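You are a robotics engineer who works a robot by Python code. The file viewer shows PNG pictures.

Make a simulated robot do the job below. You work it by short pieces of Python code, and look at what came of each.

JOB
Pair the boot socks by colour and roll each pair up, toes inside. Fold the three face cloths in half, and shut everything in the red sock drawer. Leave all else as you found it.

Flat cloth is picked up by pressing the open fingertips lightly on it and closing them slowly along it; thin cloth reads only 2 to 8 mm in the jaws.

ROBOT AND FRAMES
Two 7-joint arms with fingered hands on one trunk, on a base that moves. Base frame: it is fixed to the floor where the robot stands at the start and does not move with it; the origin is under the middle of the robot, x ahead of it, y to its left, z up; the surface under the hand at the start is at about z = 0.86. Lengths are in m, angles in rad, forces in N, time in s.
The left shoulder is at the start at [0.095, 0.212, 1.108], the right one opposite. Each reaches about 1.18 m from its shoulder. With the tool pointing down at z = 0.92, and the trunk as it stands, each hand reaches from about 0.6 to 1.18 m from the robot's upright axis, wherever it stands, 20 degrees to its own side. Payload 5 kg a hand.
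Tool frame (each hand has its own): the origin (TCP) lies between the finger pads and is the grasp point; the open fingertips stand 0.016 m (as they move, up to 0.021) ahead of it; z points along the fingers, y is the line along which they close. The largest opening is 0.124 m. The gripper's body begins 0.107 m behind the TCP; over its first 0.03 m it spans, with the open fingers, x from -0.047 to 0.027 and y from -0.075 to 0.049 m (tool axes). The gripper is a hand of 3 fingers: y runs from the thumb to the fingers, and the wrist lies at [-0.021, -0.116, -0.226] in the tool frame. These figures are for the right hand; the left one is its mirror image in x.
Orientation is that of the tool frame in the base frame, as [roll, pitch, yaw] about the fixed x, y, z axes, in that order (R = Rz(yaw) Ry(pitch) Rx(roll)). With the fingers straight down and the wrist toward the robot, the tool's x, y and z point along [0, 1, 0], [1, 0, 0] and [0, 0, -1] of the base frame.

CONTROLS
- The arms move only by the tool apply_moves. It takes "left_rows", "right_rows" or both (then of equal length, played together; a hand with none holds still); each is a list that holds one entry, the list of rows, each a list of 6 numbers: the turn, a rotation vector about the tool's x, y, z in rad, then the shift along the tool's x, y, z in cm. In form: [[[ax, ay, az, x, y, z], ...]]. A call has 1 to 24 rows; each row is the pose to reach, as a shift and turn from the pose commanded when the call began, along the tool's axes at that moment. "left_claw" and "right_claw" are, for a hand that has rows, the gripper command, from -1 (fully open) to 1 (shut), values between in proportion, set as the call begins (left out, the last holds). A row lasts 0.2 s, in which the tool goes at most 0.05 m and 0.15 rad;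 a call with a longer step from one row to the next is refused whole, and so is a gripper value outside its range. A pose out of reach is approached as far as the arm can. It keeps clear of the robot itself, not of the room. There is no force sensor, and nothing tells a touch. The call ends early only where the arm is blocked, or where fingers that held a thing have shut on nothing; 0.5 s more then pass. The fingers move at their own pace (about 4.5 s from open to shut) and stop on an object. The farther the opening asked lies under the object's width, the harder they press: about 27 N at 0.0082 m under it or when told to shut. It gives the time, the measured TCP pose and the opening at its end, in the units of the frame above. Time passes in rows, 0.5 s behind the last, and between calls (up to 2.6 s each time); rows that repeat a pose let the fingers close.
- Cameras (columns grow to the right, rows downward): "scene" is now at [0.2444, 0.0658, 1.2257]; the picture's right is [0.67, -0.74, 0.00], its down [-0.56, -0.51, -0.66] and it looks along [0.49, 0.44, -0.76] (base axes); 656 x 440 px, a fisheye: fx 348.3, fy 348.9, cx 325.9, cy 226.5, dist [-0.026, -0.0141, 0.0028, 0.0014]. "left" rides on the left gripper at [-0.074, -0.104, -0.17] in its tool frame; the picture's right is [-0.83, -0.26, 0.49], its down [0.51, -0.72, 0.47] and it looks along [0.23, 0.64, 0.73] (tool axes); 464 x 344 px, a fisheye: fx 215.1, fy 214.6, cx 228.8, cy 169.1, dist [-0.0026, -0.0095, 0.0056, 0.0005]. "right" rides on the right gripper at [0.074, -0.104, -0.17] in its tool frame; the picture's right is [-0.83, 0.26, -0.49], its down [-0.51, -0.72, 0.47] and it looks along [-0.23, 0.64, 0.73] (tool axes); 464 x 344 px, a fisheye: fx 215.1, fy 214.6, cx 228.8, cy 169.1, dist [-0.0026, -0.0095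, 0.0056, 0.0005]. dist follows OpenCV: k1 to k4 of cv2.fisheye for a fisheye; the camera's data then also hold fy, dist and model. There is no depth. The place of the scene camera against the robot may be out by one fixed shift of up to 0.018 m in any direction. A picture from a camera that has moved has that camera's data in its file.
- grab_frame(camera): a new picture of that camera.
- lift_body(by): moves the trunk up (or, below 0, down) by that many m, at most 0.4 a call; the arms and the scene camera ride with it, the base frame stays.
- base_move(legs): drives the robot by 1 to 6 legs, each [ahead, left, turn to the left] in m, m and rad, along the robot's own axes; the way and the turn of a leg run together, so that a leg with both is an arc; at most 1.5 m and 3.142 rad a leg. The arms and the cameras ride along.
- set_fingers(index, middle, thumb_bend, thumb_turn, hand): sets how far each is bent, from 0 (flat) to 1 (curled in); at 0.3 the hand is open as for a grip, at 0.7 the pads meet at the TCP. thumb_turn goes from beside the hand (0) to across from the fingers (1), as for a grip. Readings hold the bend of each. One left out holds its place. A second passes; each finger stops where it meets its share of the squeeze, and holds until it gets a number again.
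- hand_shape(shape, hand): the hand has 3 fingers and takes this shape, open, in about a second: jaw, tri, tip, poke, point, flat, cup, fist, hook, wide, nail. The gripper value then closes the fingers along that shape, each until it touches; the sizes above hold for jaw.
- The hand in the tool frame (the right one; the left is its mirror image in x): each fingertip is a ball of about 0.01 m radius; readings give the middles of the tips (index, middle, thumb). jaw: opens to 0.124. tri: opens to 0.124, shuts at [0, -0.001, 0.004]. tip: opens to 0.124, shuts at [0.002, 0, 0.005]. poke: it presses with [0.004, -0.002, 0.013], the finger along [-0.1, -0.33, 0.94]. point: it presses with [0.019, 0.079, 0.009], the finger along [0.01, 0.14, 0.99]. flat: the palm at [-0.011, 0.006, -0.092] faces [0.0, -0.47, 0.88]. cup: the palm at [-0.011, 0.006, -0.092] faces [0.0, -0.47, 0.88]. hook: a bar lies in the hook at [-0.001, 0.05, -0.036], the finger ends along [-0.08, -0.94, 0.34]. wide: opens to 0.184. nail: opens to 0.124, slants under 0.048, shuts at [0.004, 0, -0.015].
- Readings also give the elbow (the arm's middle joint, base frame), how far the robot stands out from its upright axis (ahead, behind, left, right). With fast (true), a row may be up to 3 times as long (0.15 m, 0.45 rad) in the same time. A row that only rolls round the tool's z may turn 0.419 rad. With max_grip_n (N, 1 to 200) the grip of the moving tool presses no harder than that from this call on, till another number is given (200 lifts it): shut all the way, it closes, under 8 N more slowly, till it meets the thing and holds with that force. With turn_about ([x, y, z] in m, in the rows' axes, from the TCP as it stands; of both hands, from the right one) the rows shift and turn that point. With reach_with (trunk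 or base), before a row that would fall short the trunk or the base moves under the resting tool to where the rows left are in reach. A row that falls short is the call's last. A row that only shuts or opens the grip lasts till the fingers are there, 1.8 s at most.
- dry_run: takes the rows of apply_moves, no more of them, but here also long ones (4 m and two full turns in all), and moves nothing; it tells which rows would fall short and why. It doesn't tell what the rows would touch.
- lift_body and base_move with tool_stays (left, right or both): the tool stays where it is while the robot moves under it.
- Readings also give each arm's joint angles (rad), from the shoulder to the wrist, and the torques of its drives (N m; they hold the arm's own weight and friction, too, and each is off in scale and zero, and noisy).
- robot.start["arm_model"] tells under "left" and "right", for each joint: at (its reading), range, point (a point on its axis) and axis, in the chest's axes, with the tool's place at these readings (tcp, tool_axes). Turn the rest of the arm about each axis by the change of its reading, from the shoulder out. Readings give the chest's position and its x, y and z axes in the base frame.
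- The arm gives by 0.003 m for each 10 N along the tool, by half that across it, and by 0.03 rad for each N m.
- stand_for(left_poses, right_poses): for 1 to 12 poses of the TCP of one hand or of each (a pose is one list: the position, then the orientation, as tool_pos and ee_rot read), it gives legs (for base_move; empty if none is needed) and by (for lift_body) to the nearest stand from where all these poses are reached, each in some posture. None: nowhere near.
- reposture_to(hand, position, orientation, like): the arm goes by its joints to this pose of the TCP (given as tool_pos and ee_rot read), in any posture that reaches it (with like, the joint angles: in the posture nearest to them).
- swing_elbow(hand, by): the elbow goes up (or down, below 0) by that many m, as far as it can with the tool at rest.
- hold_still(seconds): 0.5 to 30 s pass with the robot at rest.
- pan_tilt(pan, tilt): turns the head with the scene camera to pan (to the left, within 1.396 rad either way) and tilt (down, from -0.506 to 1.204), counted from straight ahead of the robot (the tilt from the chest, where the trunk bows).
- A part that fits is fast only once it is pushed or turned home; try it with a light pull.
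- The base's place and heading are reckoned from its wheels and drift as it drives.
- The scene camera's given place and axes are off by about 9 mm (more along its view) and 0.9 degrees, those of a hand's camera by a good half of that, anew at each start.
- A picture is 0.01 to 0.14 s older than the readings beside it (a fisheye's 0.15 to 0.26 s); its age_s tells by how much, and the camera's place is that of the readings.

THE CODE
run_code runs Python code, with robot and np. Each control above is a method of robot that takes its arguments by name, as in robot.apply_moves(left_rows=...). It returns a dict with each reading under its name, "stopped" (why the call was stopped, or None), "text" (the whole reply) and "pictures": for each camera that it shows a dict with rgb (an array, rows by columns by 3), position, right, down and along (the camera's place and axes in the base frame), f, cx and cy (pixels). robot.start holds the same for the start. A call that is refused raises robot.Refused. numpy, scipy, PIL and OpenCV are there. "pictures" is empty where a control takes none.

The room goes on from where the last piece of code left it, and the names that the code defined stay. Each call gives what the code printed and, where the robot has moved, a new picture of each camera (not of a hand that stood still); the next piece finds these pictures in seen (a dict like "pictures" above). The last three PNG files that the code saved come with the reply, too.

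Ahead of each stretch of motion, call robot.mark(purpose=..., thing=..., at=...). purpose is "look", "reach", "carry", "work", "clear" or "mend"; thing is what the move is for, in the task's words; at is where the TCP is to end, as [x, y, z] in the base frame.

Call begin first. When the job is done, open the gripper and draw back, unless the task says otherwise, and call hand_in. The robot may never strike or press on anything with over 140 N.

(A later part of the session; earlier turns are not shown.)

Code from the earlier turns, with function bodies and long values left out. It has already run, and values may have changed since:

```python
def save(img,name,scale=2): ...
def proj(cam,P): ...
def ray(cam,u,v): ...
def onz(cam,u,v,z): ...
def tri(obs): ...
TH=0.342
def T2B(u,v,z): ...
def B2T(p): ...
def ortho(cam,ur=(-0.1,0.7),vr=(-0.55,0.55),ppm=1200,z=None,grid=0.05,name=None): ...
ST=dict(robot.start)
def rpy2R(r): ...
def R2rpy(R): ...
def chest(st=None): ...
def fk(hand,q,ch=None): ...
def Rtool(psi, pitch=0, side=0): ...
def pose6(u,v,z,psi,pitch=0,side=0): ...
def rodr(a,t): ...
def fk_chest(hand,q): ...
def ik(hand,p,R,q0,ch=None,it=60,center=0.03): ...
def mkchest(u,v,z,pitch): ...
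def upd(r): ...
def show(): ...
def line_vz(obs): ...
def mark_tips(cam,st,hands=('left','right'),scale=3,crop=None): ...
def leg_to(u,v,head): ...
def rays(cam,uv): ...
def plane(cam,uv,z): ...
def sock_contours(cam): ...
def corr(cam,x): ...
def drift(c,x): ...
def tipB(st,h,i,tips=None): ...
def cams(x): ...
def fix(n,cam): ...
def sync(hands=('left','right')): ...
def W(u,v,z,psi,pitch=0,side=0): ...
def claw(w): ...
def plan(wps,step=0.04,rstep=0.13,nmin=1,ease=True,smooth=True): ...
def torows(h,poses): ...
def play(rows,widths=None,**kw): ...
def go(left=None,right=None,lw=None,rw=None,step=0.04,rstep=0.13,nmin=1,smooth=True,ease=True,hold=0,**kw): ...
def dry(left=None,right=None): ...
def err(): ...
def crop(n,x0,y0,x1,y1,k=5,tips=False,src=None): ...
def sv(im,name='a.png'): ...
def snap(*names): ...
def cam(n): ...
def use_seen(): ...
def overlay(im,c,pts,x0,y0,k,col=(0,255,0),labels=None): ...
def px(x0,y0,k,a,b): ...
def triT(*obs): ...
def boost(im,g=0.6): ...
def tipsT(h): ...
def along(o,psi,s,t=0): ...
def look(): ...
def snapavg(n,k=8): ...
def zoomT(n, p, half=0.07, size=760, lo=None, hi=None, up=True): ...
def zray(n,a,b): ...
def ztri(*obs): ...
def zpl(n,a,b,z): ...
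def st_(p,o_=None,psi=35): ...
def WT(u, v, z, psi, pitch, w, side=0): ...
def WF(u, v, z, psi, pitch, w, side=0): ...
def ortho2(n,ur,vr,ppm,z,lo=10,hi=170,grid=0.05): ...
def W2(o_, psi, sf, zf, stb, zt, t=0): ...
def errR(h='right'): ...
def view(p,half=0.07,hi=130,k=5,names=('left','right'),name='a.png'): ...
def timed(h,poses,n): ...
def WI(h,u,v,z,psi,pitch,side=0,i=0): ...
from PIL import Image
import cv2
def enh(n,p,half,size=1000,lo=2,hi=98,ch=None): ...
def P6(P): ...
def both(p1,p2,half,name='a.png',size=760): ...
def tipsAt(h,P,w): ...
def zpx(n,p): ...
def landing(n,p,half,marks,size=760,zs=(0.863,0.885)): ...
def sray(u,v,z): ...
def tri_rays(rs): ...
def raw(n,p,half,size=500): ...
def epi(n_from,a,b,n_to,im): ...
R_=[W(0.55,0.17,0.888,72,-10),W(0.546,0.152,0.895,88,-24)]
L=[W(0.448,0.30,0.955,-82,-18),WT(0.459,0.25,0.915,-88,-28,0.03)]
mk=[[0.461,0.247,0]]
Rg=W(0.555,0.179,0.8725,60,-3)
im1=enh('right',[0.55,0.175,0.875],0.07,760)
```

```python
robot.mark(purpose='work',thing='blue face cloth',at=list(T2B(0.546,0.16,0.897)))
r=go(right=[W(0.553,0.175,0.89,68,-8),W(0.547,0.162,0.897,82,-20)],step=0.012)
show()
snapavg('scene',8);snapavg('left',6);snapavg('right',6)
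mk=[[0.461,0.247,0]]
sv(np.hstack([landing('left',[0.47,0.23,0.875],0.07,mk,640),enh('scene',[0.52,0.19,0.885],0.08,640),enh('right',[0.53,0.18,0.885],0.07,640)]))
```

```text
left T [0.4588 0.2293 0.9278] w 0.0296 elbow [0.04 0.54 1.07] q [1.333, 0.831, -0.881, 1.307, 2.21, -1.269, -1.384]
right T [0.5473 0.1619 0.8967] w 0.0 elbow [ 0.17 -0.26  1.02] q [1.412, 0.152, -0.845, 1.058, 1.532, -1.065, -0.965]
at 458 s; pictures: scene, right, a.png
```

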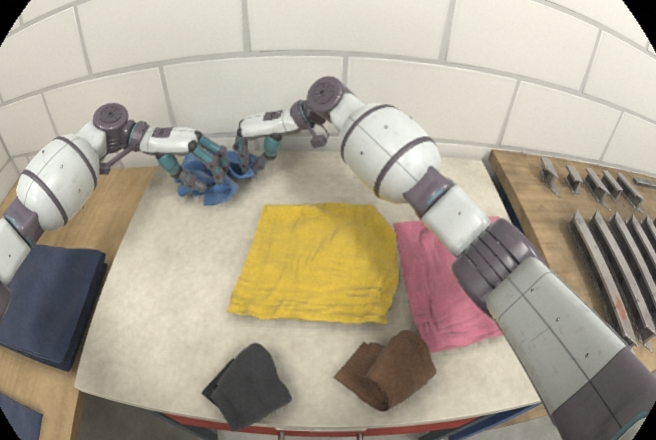

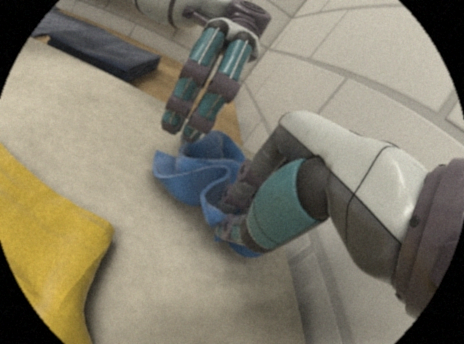

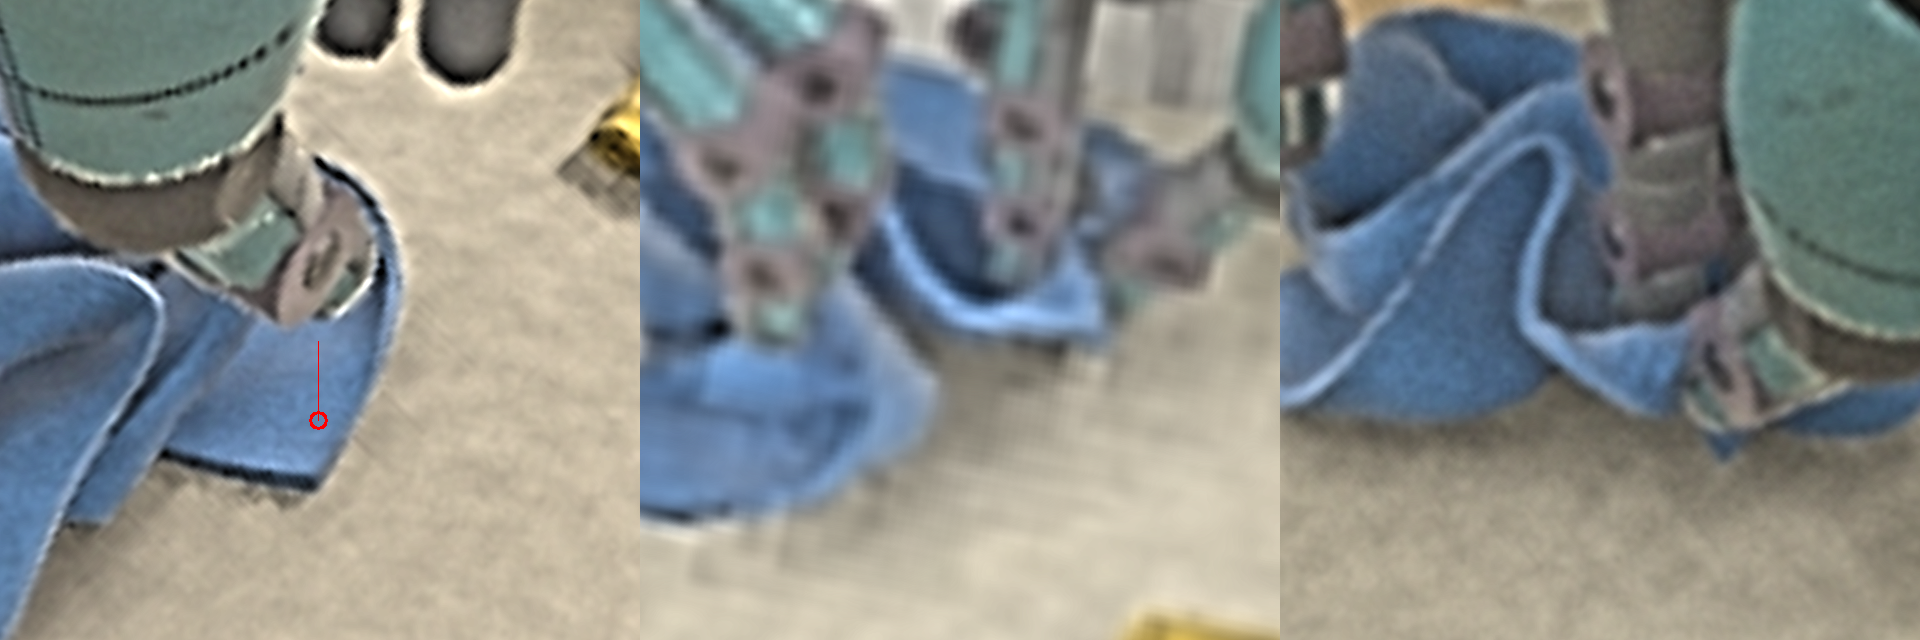

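```python
robot.mark(purpose='work',thing='blue face cloth',at=list(T2B(0.51,0.06,0.89)))
r=go(left=[WT(0.463,0.247,0.8705,-86,-28,0.04)],lw=0.04,step=0.012)
print(tipsT('left'))
r=go(right=[W(0.51,0.058,0.89,96,-10)],step=0.015)
show(); print(tipsT('left'))
snapavg('scene',8);snapavg('left',6);snapavg('right',6)
sv(np.hstack([enh('left',[0.48,0.2,0.875],0.08,640),enh('scene',[0.5,0.18,0.885],0.12,640),enh('right',[0.49,0.18,0.88],0.09,640)]))
```

```text
[array([0.4578, 0.1938, 0.8982]), array([0.4798, 0.1946, 0.898 ]), array([0.4615, 0.2454, 0.8729])]
left T [0.4634 0.2208 0.8896] w 0.0411 elbow [0.04 0.53 1.06] q [1.292, 0.799, -0.874, 1.276, 2.183, -1.23, -1.412]
right T [0.5102 0.0585 0.889 ] w 0.0 elbow [ 0.17 -0.32  1.04] q [1.449, 0.272, -0.89, 1.117, 1.592, -1.335, -1.105]
[array([0.4578, 0.1921, 0.8995]), array([0.4798, 0.1929, 0.8993]), array([0.4616, 0.2462, 0.8714])]
at 463 s; pictures: scene, right, left, a.png
```

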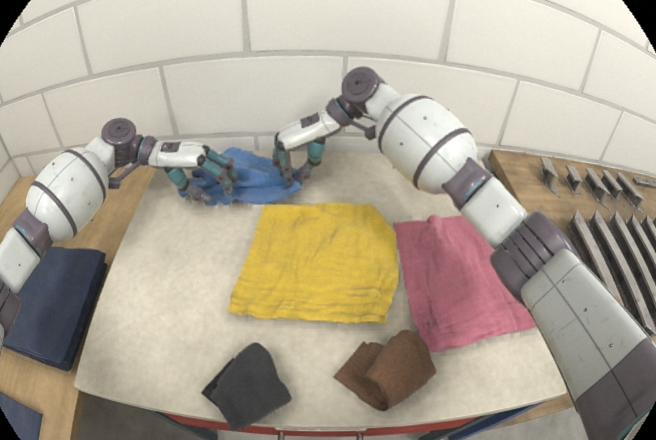

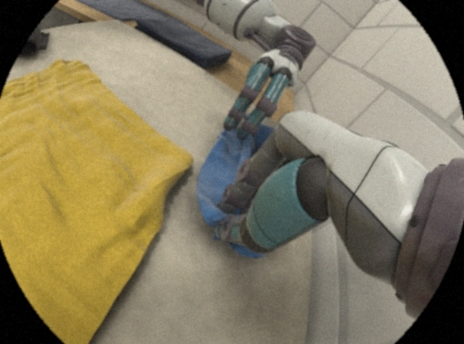

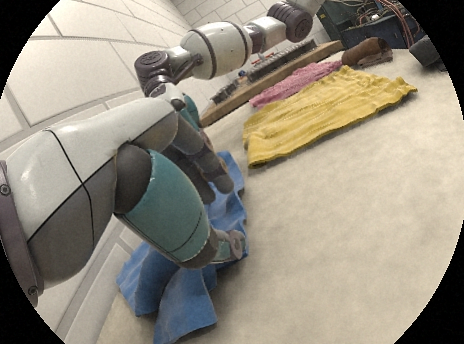

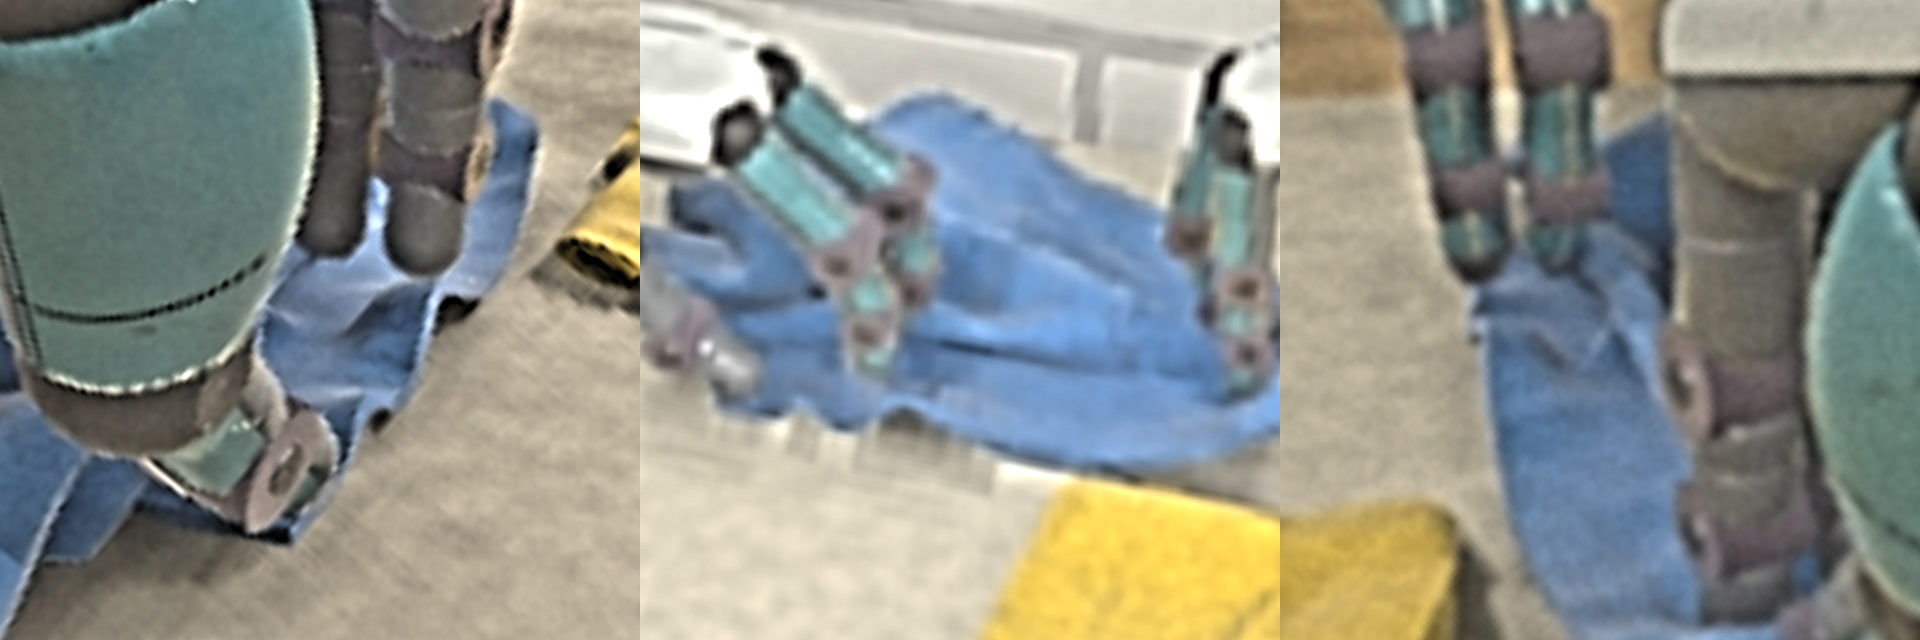

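```python
robot.mark(purpose='work',thing='blue face cloth',at=list(T2B(0.47,0.217,0.873)))
Lg=WT(0.463,0.247,0.8685,-77,-2,0.04); print(B2T(Lg[0]))
r=go(left=[Lg],right=[W(0.512,0.064,0.89,96,-8)],step=0.01,rstep=0.1)
show(); print(tipsT('left'))
snapavg('left',4);snapavg('right',4)
both([0.47,0.21,0.87],[0.47,0.21,0.87],0.07)
```

```text
[0.46971302 0.21792272 0.87354455]
left T [0.4695 0.2159 0.877 ] w 0.0418 elbow [0.07 0.54 1.11] q [1.475, 0.826, -1.117, 1.45, 1.735, -1.129, -0.916]
right T [0.5121 0.0637 0.8889] w 0.0 elbow [ 0.17 -0.31  1.05] q [1.464, 0.255, -0.908, 1.096, 1.571, -1.346, -1.096]
[array([0.4685, 0.1858, 0.8727]), array([0.4904, 0.1897, 0.8729]), array([0.4622, 0.2489, 0.8722])]
at 465 s; pictures: scene, right, left, a.png
```

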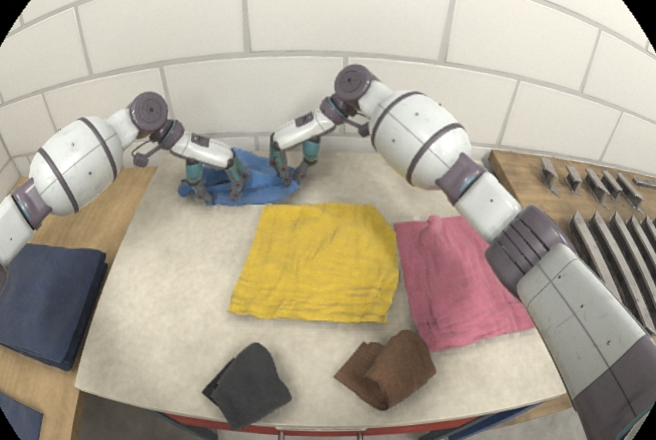

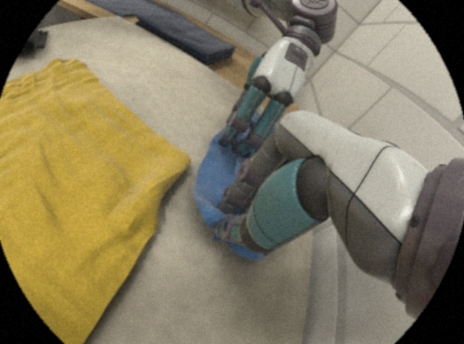

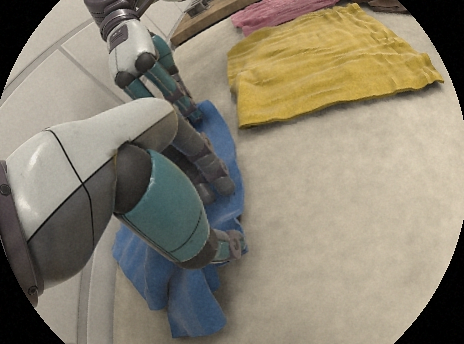

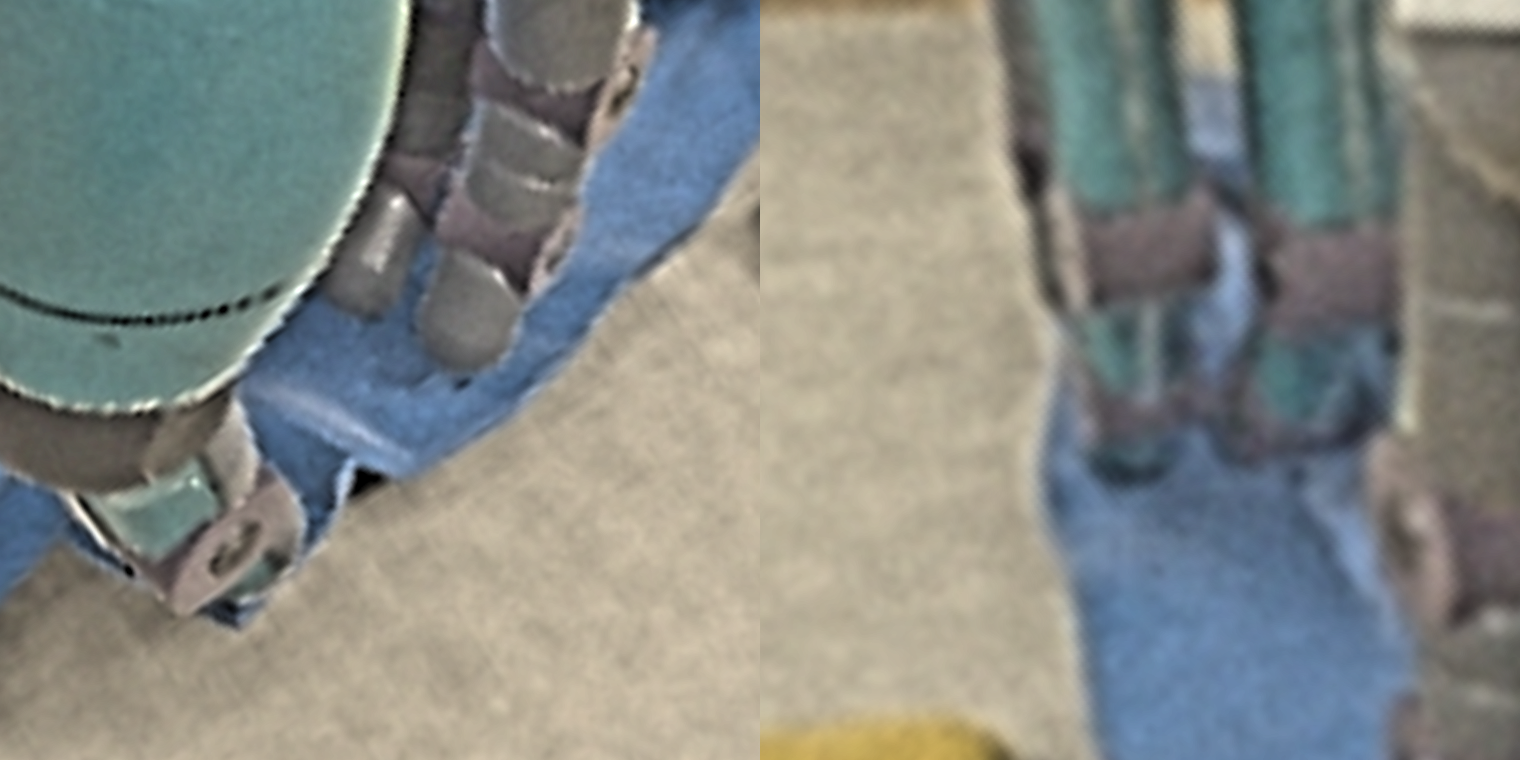

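```python
r=play({'left':timed('left',[Lg,Lg],[7,2]),'right':timed('right',[W(0.509,0.08,0.89,96,-8)]*2,[7,2])},{'left':0})
print(tipsT('left'))
robot.mark(purpose='work',thing='blue face cloth',at=list(T2B(0.44,0.22,1.16)))
L=[W(0.467,0.232,0.94,-79,-4),W(0.45,0.30,1.06,-83,-8),W(0.44,0.37,1.16,-85,-12)]
R_=[W(0.50,0.088,0.945,95,-8),W(0.465,0.152,1.06,90,-10),W(0.44,0.22,1.16,86,-12)]
d=dry(left=L,right=R_)
r=go(left=L,right=R_,step=0.03)
show()
```

```text
[array([0.4647, 0.2007, 0.8722]), array([0.4866, 0.2078, 0.8718]), array([0.4663, 0.2244, 0.8734])]
every row is in reach
left fingertips at the last pose, as now bent (base frame): [[0.797, 0.849, 1.157], [0.818, 0.86, 1.158], [0.794, 0.872, 1.156]]
right fingertips at the last pose, as now bent (base frame): [[0.838, 0.728, 1.155], [0.863, 0.732, 1.154], [0.852, 0.711, 1.152]]
left T [0.4403 0.3697 1.1586] w 0.0014 elbow [0.04 0.6  1.21] q [1.714, 1.004, -0.918, 1.342, 2.11, -1.574, -1.093]
right T [0.4407 0.2199 1.1596] w 0.0 elbow [ 0.22 -0.26  1.15] q [1.695, 0.15, -0.897, 1.403, 1.478, -1.318, -0.421]
at 471 s; pictures: scene, right, left
```

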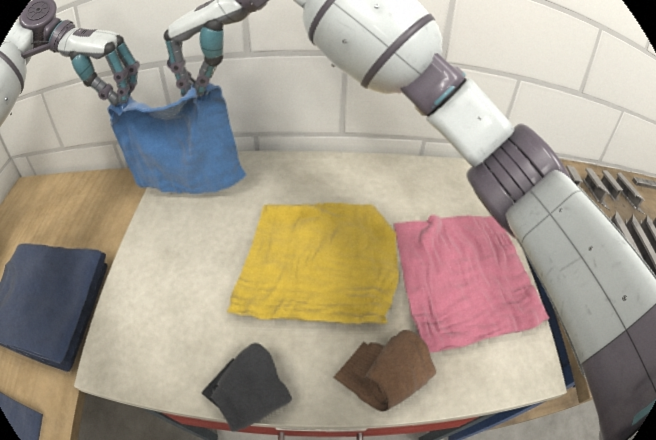

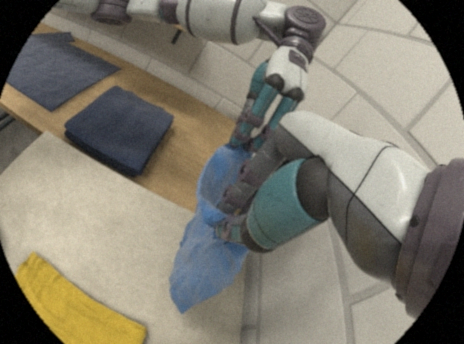

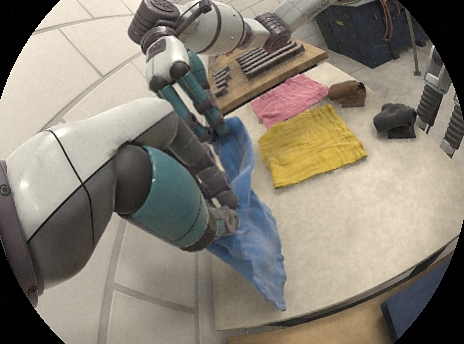

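```python
snapavg('scene',8);snapavg('left',8);snapavg('right',8)
p=[0.45,0.295,1.03]
sv(np.hstack([enh('left',p,0.17,640),enh('scene',p,0.17,640),enh('right',p,0.17,640)]))
```

```text
at 475 s; pictures: a.png
```

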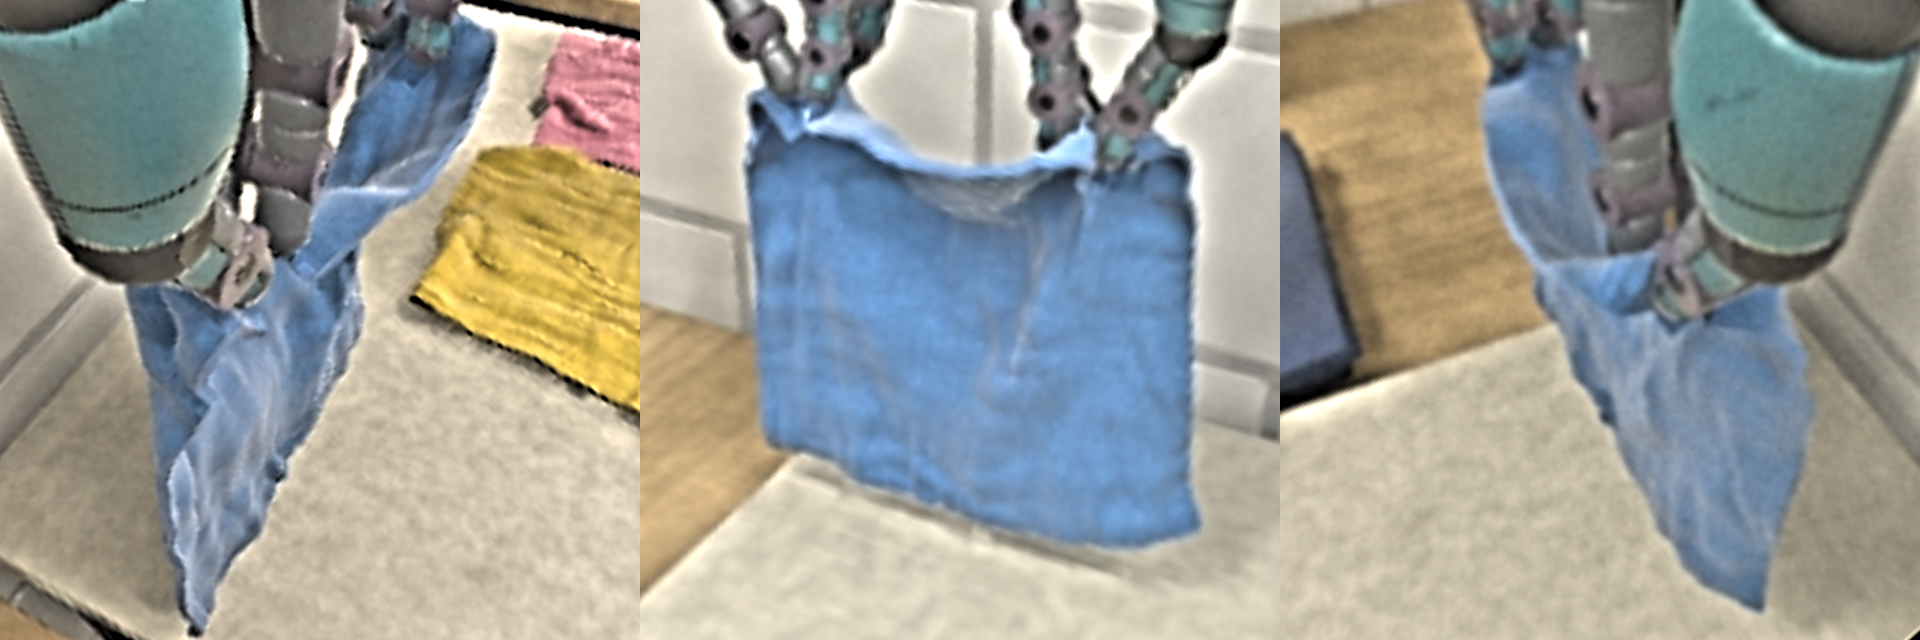

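```python
robot.mark(purpose='work',thing='blue face cloth',at=list(T2B(0.19,0.225,0.878)))
path=[(0.472,1.125),(0.435,1.07),(0.37,1.01),(0.295,0.95),(0.235,0.903),(0.188,0.878)]
L=[W(u,0.389,z,-86,p_) for (u,z),p_ in zip(path,[-12,-10,-8,-6,-4,-3])]; R_=[W(u+0.004,0.224,z,80,p_) for (u,z),p_ in zip(path,[-12,-10,-8,-6,-4,-3])]
d=dry(left=L,right=R_)
r=go(left=L,right=R_,step=0.025)
show()
snapavg('scene',4);snapavg('left',4);snapavg('right',4)
both([0.24,0.36,0.87],[0.24,0.24,0.87],0.14)
sv(ortho2('scene',(0.1,0.55),(0.0,0.5),2000,0.865,10,240),'b.png')
```

```text
every row is in reach
left fingertips at the last pose, as now bent (base frame): [[0.552, 0.784, 0.873], [0.572, 0.797, 0.874], [0.549, 0.806, 0.875]]
right fingertips at the last pose, as now bent (base frame): [[0.603, 0.648, 0.872], [0.628, 0.652, 0.872], [0.616, 0.631, 0.873]]
left T [0.1865 0.3892 0.8781] w 0.0 elbow [-0.19  0.69  1.23] q [1.105, 1.508, -1.023, 1.984, 2.087, -0.988, -1.323]
right T [0.1918 0.2243 0.8784] w 0.0 elbow [ 0.12 -0.32  0.97] q [1.281, 0.302, -1.218, 2.002, 0.915, -1.206, 0.07]
at 479 s; pictures: scene, right, left, a.png, b.png
```

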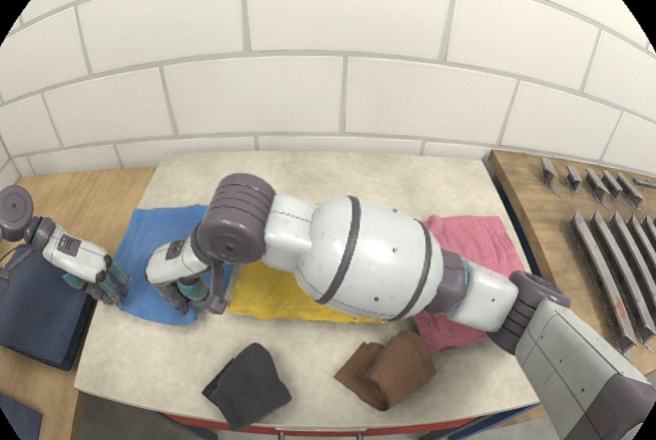

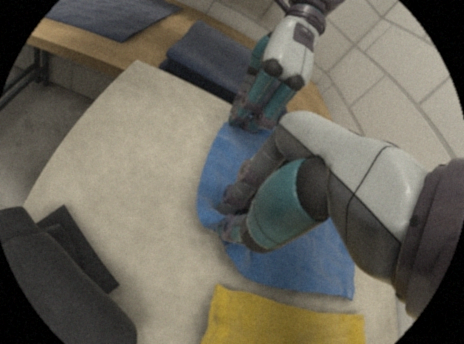

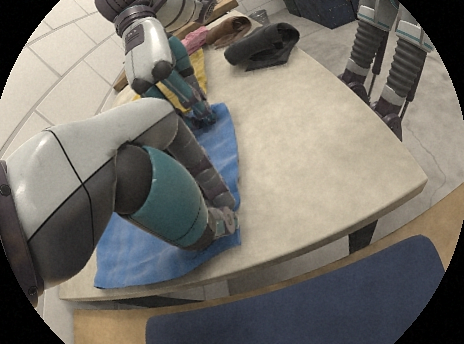

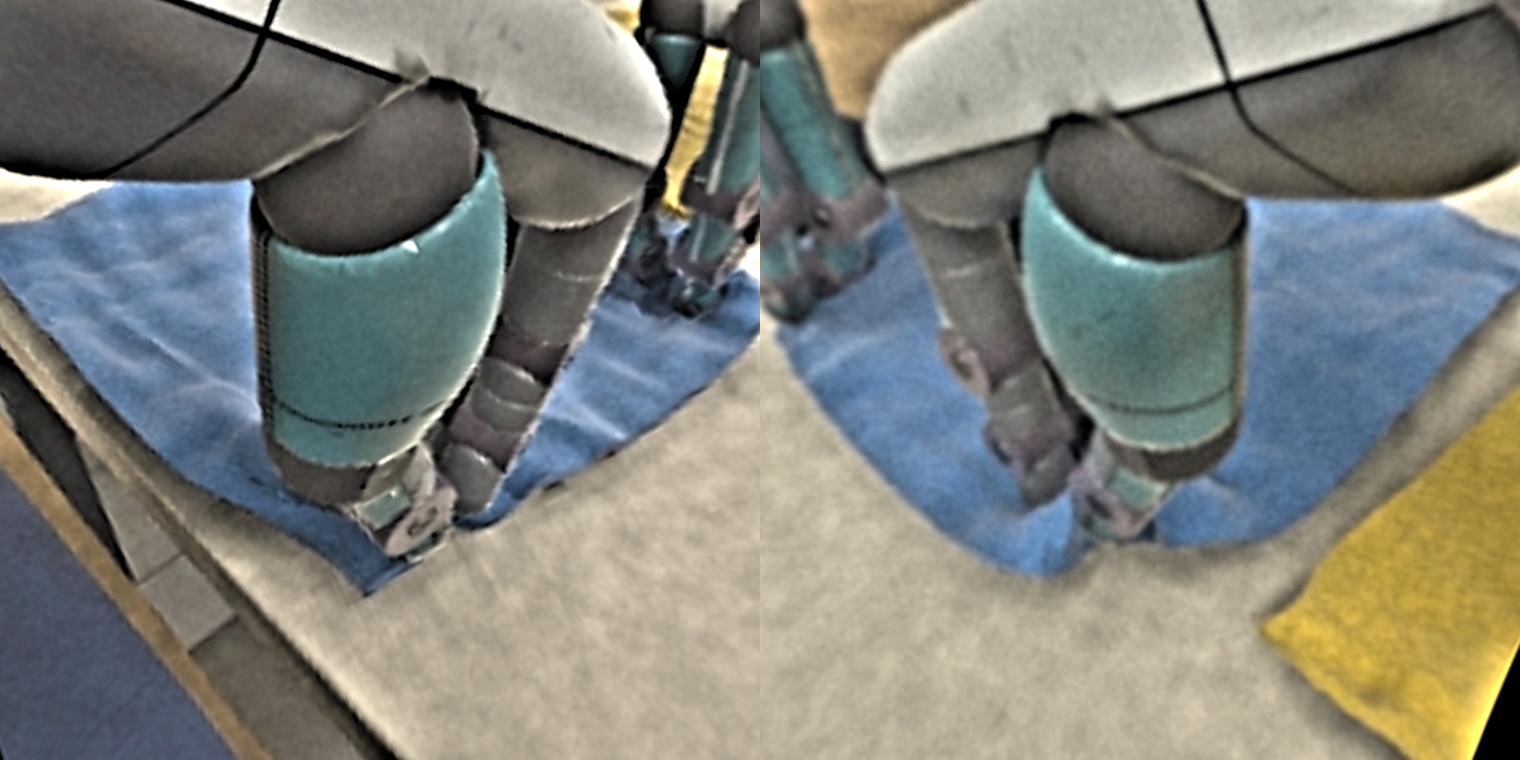

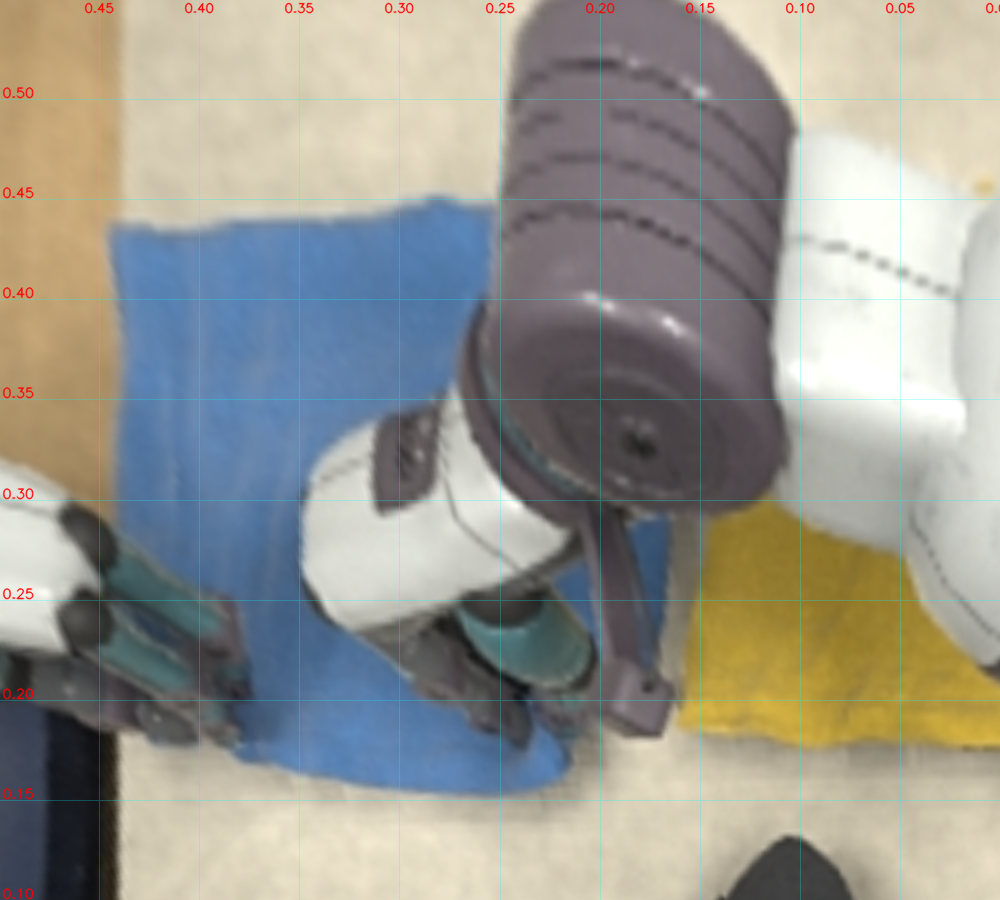

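```python
robot.mark(purpose='clear',thing='blue face cloth',at=list(T2B(0.16,0.14,0.98)))
r=play({'left':timed('left',[W(0.187,0.389,0.875,-86,-2)],[3]),'right':timed('right',[W(0.19,0.224,0.8745,62,-2)],[3])})
r=play({'left':timed('left',[W(0.186,0.399,0.875,-86,-2),W(0.186,0.399,0.875,-86,-2),W(0.186,0.395,0.95,-84,-2)],[6,1,3]),
        'right':timed('right',[W(0.181,0.208,0.8745,58,-2),W(0.181,0.208,0.8745,58,-2),W(0.181,0.2,0.95,58,-2)],[6,1,3])},{'left':0.036,'right':0.038})
show()
snapavg('scene',8);snapavg('left',6);snapavg('right',6)
both([0.24,0.33,0.87],[0.24,0.26,0.87],0.14)
print(ST['stands out'])
```

```text
left T [0.1856 0.3955 0.9501] w 0.035 elbow [-0.21  0.69  1.26] q [1.161, 1.571, -0.948, 2.04, 2.115, -1.061, -1.218]
right T [0.1819 0.2011 0.9495] w 0.0357 elbow [ 0.12 -0.31  0.97] q [1.288, 0.274, -1.145, 2.182, 0.691, -1.492, 0.522]
[0.56, 0.26, 0.77, 0.4]
at 483 s; pictures: scene, right, left, a.png
```

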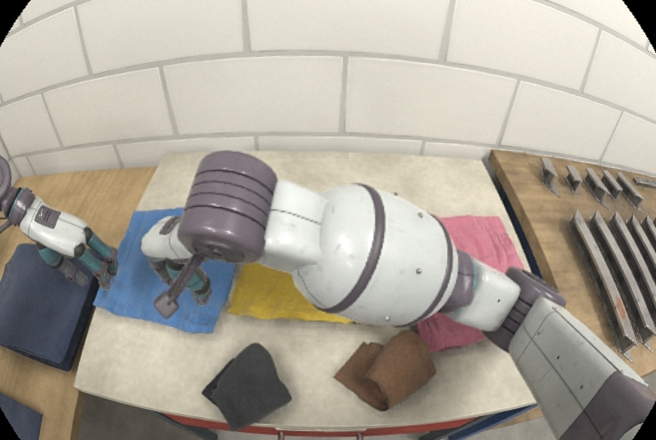

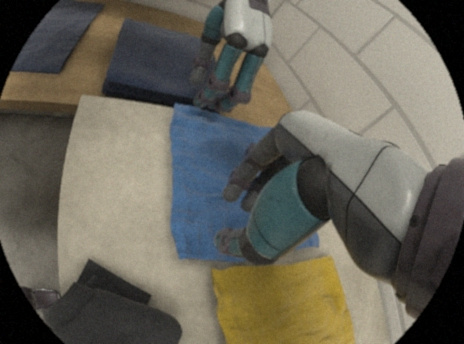

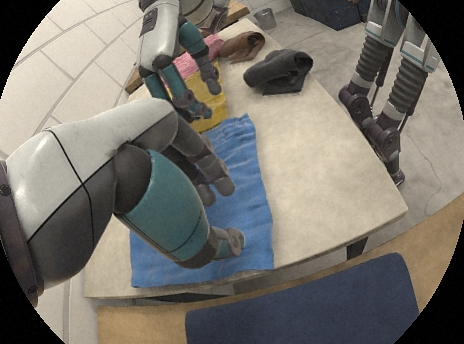

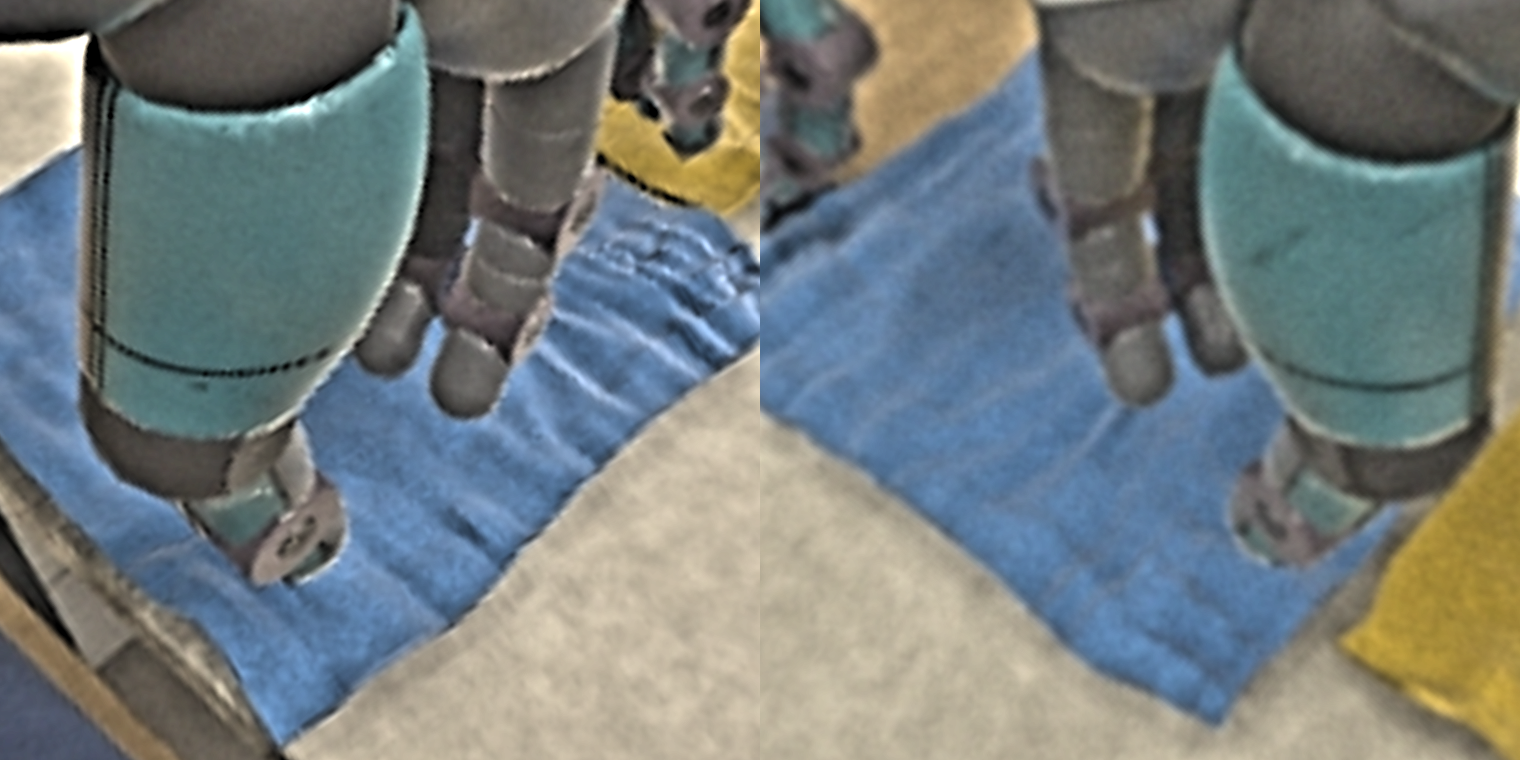

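```python
c=cam('left'); print(B2T(c['position']))
im=np.array(Image.fromarray(c['rgb'][0:200,300:464]).resize((164*5,200*5),Image.LANCZOS))
im=np.ascontiguousarray(im)
for u in np.arange(-0.5,0.01,0.1):
    pts=np.array([proj(c,T2B(u,0.1,z)) for z in np.linspace(0,1.0,21)])
    pts=((pts-[300,0])+0.5)*5
    cv2.polylines(im,[pts.astype(np.int32)],False,(255,0,0),1); cv2.putText(im,f'{u:.1f}',tuple(int(x) for x in pts[2]),0,0.6,(255,0,0),2)
for z in np.arange(0,1.01,0.1):
    pts=np.array([proj(c,T2B(u,0.1,z)) for u in np.linspace(-0.5,0,11)])
    pts=((pts-[300,0])+0.5)*5
    cv2.polylines(im,[pts.astype(np.int32)],False,(0,160,0),1); cv2.putText(im,f'{z:.1f}',tuple(int(x) for x in pts[-1]),0,0.6,(0,120,0),2)
sv(im)
print(robot.start['chest position'],robot.start['chest axes'],robot.start['stands out'],robot.start['trunk travel left (down, up)'])
```

```text
[0.10149511 0.49521671 1.11471289]
[0.0782, 0.0, 1.1197] [[0.8184, -0.0001, -0.5747], [0.0001, 1.0, 0.0], [0.5747, 0.0, 0.8184]] [0.79, 0.29, 0.69, 0.41] [-0.298, 0.266]
at 483 s; pictures: a.png
```

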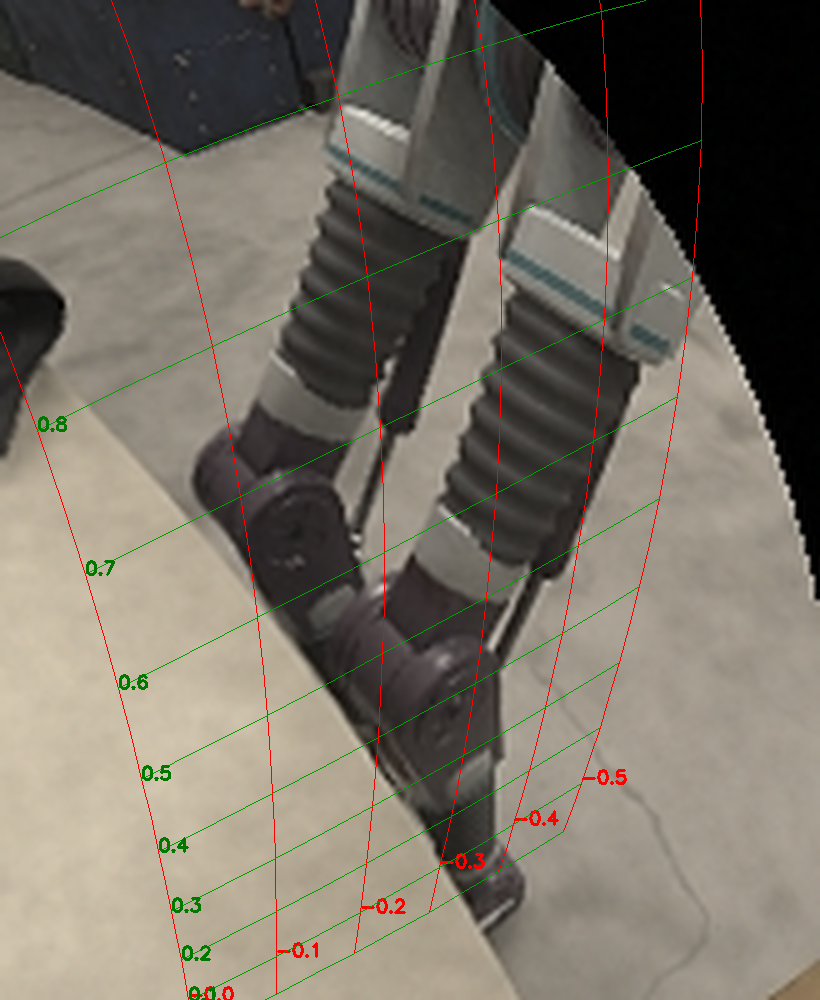

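```python
c=cam('left')
print('machine corner',B2T(plane(c,(338,31),0.0)).round(2),B2T(plane(c,(366,22),0.0)).round(2),B2T(plane(c,(300,14),0.0)).round(2))
def test(ax,zc=1.2775,dx=0.047,pit=0.428):
    ch=mkchest(ax+dx,0,zc,pit); out=[]
    cases=[('right',W(0.30,0.19,0.872,20,-2)),('left',W(0.30,0.41,0.872,-10,-2)),('left',W(0.275,-0.19,0.872,-20,-2)),('right',W(0.275,-0.41,0.872,10,-2)),
      ('right',W(-0.07,-0.06,0.86,20,0)),('right',W(-0.2,-0.06,0.73,20,0)),('left',W(-0.2,0.16,0.73,-20,0)),
      ('right',W(-0.039,-0.03,0.757,0,-40)),('right',W(-0.2,-0.03,0.757,0,-40)),('right',W(-0.34,-0.03,0.757,0,-40))]
    for h,P in cases:
        q0=[1.2,0.5,-1.1,1.5,0.7,-1.2,0.4]
        q,e,m,pts=ik(h,P[0],P[1],q0,ch,it=120)
        out.append((round(e,3),round(m,2),round(q[3],2)))
    return out
for ax in (-0.58,-0.62,-0.66,-0.70): print(ax,test(ax))
```

```text
machine corner [-1.   -1.53  0.  ] [-1.39 -1.49  0.  ] [-0.98 -2.46  0.  ]
-0.58 [(np.float64(0.0), np.float64(0.51), np.float64(1.19)), (np.float64(0.0), np.float64(1.06), np.float64(1.37)), (np.float64(0.0), np.float64(0.54), np.float64(1.28)), (np.float64(0.0), np.float64(1.06), np.float64(1.46)), (np.float64(0.0), np.float64(0.11), np.float64(2.4)), (np.float64(0.0), np.float64(0.09), np.float64(2.43)), (np.float64(0.0), np.float64(0.06), np.float64(2.45)), (np.float64(0.0), np.float64(0.37), np.float64(2.14)), (np.float64(0.0), np.float64(0.23), np.float64(2.28)), (np.float64(0.0), np.float64(0.23), np.float64(2.29))]
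-0.62 [(np.float64(0.0), np.float64(0.45), np.float64(1.02)), (np.float64(0.0), np.float64(1.06), np.float64(1.22)), (np.float64(0.0), np.float64(0.49), np.float64(1.13)), (np.float64(0.0), np.float64(1.06), np.float64(1.32)), (np.float64(0.0), np.float64(0.19), np.float64(2.32)), (np.float64(0.0), np.float64(0.14), np.float64(2.37)), (np.float64(0.0), np.float64(0.12), np.float64(2.4)), (np.float64(0.0), np.float64(0.43), np.float64(2.09)), (np.float64(0.0), np.float64(0.26), np.float64(2.26)), (np.float64(0.0), np.float64(0.22), np.float64(2.3))]
-0.66 [(np.float64(0.0), np.float64(0.37), np.float64(0.81)), (np.float64(0.0), np.float64(1.02), np.float64(1.05)), (np.float64(0.0), np.float64(0.43), np.float64(0.95)), (np.float64(0.0), np.float64(1.06), np.float64(1.16)), (np.float64(0.0), np.float64(0.28), np.float64(2.23)), (np.float64(0.0), np.float64(0.2), np.float64(2.31)), (np.float64(0.0), np.float64(0.18), np.float64(2.33)), (np.float64(0.0), np.float64(0.49), np.float64(2.03)), (np.float64(0.0), np.float64(0.29), np.float64(2.23)), (np.float64(0.0), np.float64(0.22), np.float64(2.3))]
-0.7 [(np.float64(0.0), np.float64(0.24), np.float64(0.49)), (np.float64(0.0), np.float64(0.8), np.float64(0.84)), (np.float64(0.0), np.float64(0.33), np.float64(0.71)), (np.float64(0.0), np.float64(0.94), np.float64(0.98)), (np.float64(0.0), np.float64(0.38), np.float64(2.14)), (np.float64(0.0), np.float64(0.27), np.float64(2.24)), (np.float64(0.0), np.float64(0.25), np.float64(2.26)), (np.float64(0.0), np.float64(0.55), np.float64(1.96)), (np.float64(0.0), np.float64(0.33), np.float64(2.19)), (np.float64(0.0), np.float64(0.23), np.float64(2.29))]
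at 483 s; pictures: none, as the robot has not moved
```

```python
robot.mark(purpose='reach',thing='red sock drawer',at=list(T2B(-0.039,-0.02,0.757)))
leg=leg_to(-0.66,0.0,TH); print(leg)
r=upd(robot.base_move(legs=[leg])); sync(['left','right'])
print(r['stopped'], B2T(np.r_[ST['robot x, y, heading'][:2],0]), ST['robot x, y, heading'], ST['stands out'])
show()
snapavg('scene',8);snapavg('left',6);snapavg('right',6)
```

```text
[-0.3521443349179777, 0.002214517873359067, -0.0019999999999999463]
None [-0.64282238 -0.00415611  0.        ] [-0.0962, 0.1495, 0.341] [0.56, 0.26, 0.77, 0.4]
left T [-0.153   0.3954  0.9499] w 0.0354 elbow [-0.54  0.69  1.26] q [1.159, 1.571, -0.949, 2.04, 2.115, -1.061, -1.22]
right T [-0.1568  0.2001  0.9498] w 0.0367 elbow [-0.22 -0.31  0.97] q [1.286, 0.276, -1.145, 2.182, 0.693, -1.492, 0.522]
at 485 s; pictures: scene, right, left
```

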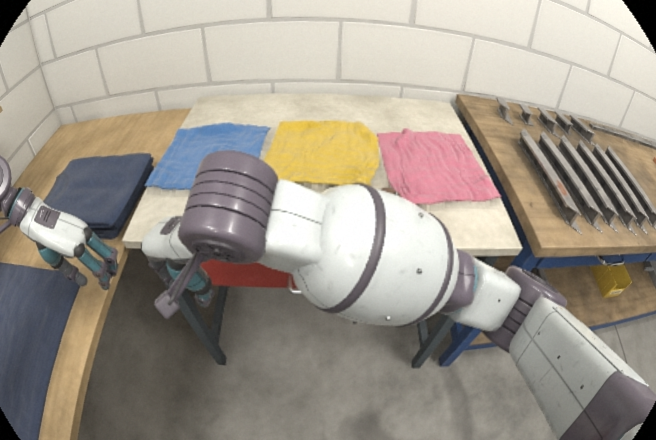

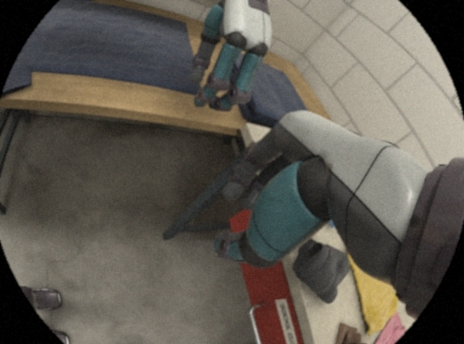

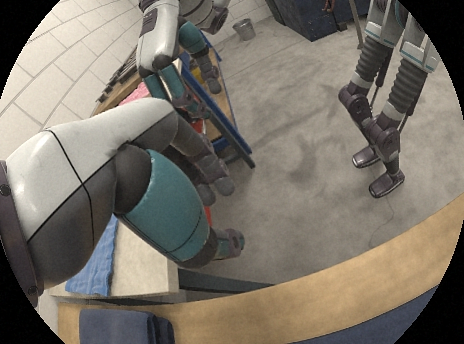

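```python
R_=[W(-0.14,0.09,0.90,30,-18),W(-0.095,-0.02,0.815,0,-40)]
L=[W(-0.10,0.36,0.955,-65,-4),W(-0.03,0.31,0.96,-42,-6)]
d=dry(left=L,right=R_)
r=go(left=L,right=R_,rw=0.034,step=0.04)
show()
snapavg('scene',8);snapavg('left',8);snapavg('right',8)
p=[-0.039,0.0,0.757]
sv(np.hstack([zoomT('left',p,0.11,640),zoomT('scene',p,0.11,640),zoomT('right',p,0.11,640)]))
sv(ortho2('scene',(-0.05,0.68),(-0.5,0.5),1400,0.862,10,240),'b.png')
```

```text
every row is in reach
left fingertips at the last pose, as now bent (base frame): [[0.399, 0.633, 0.958], [0.408, 0.656, 0.958], [0.35, 0.662, 0.954]]
right fingertips at the last pose, as now bent (base frame): [[0.447, 0.335, 0.83], [0.455, 0.312, 0.829], [0.407, 0.311, 0.793]]
left T [-0.0293  0.3103  0.9602] w 0.0354 elbow [-0.48  0.67  1.2 ] q [1.215, 1.381, -0.93, 2.115, 1.424, -0.775, -0.051]
right T [-0.0948 -0.0201  0.8143] w 0.036 elbow [-0.47 -0.46  0.87] q [0.656, 0.604, -1.15, 2.238, -0.833, -1.321, 1.326]
at 488 s; pictures: scene, right, left, a.png, b.png
```

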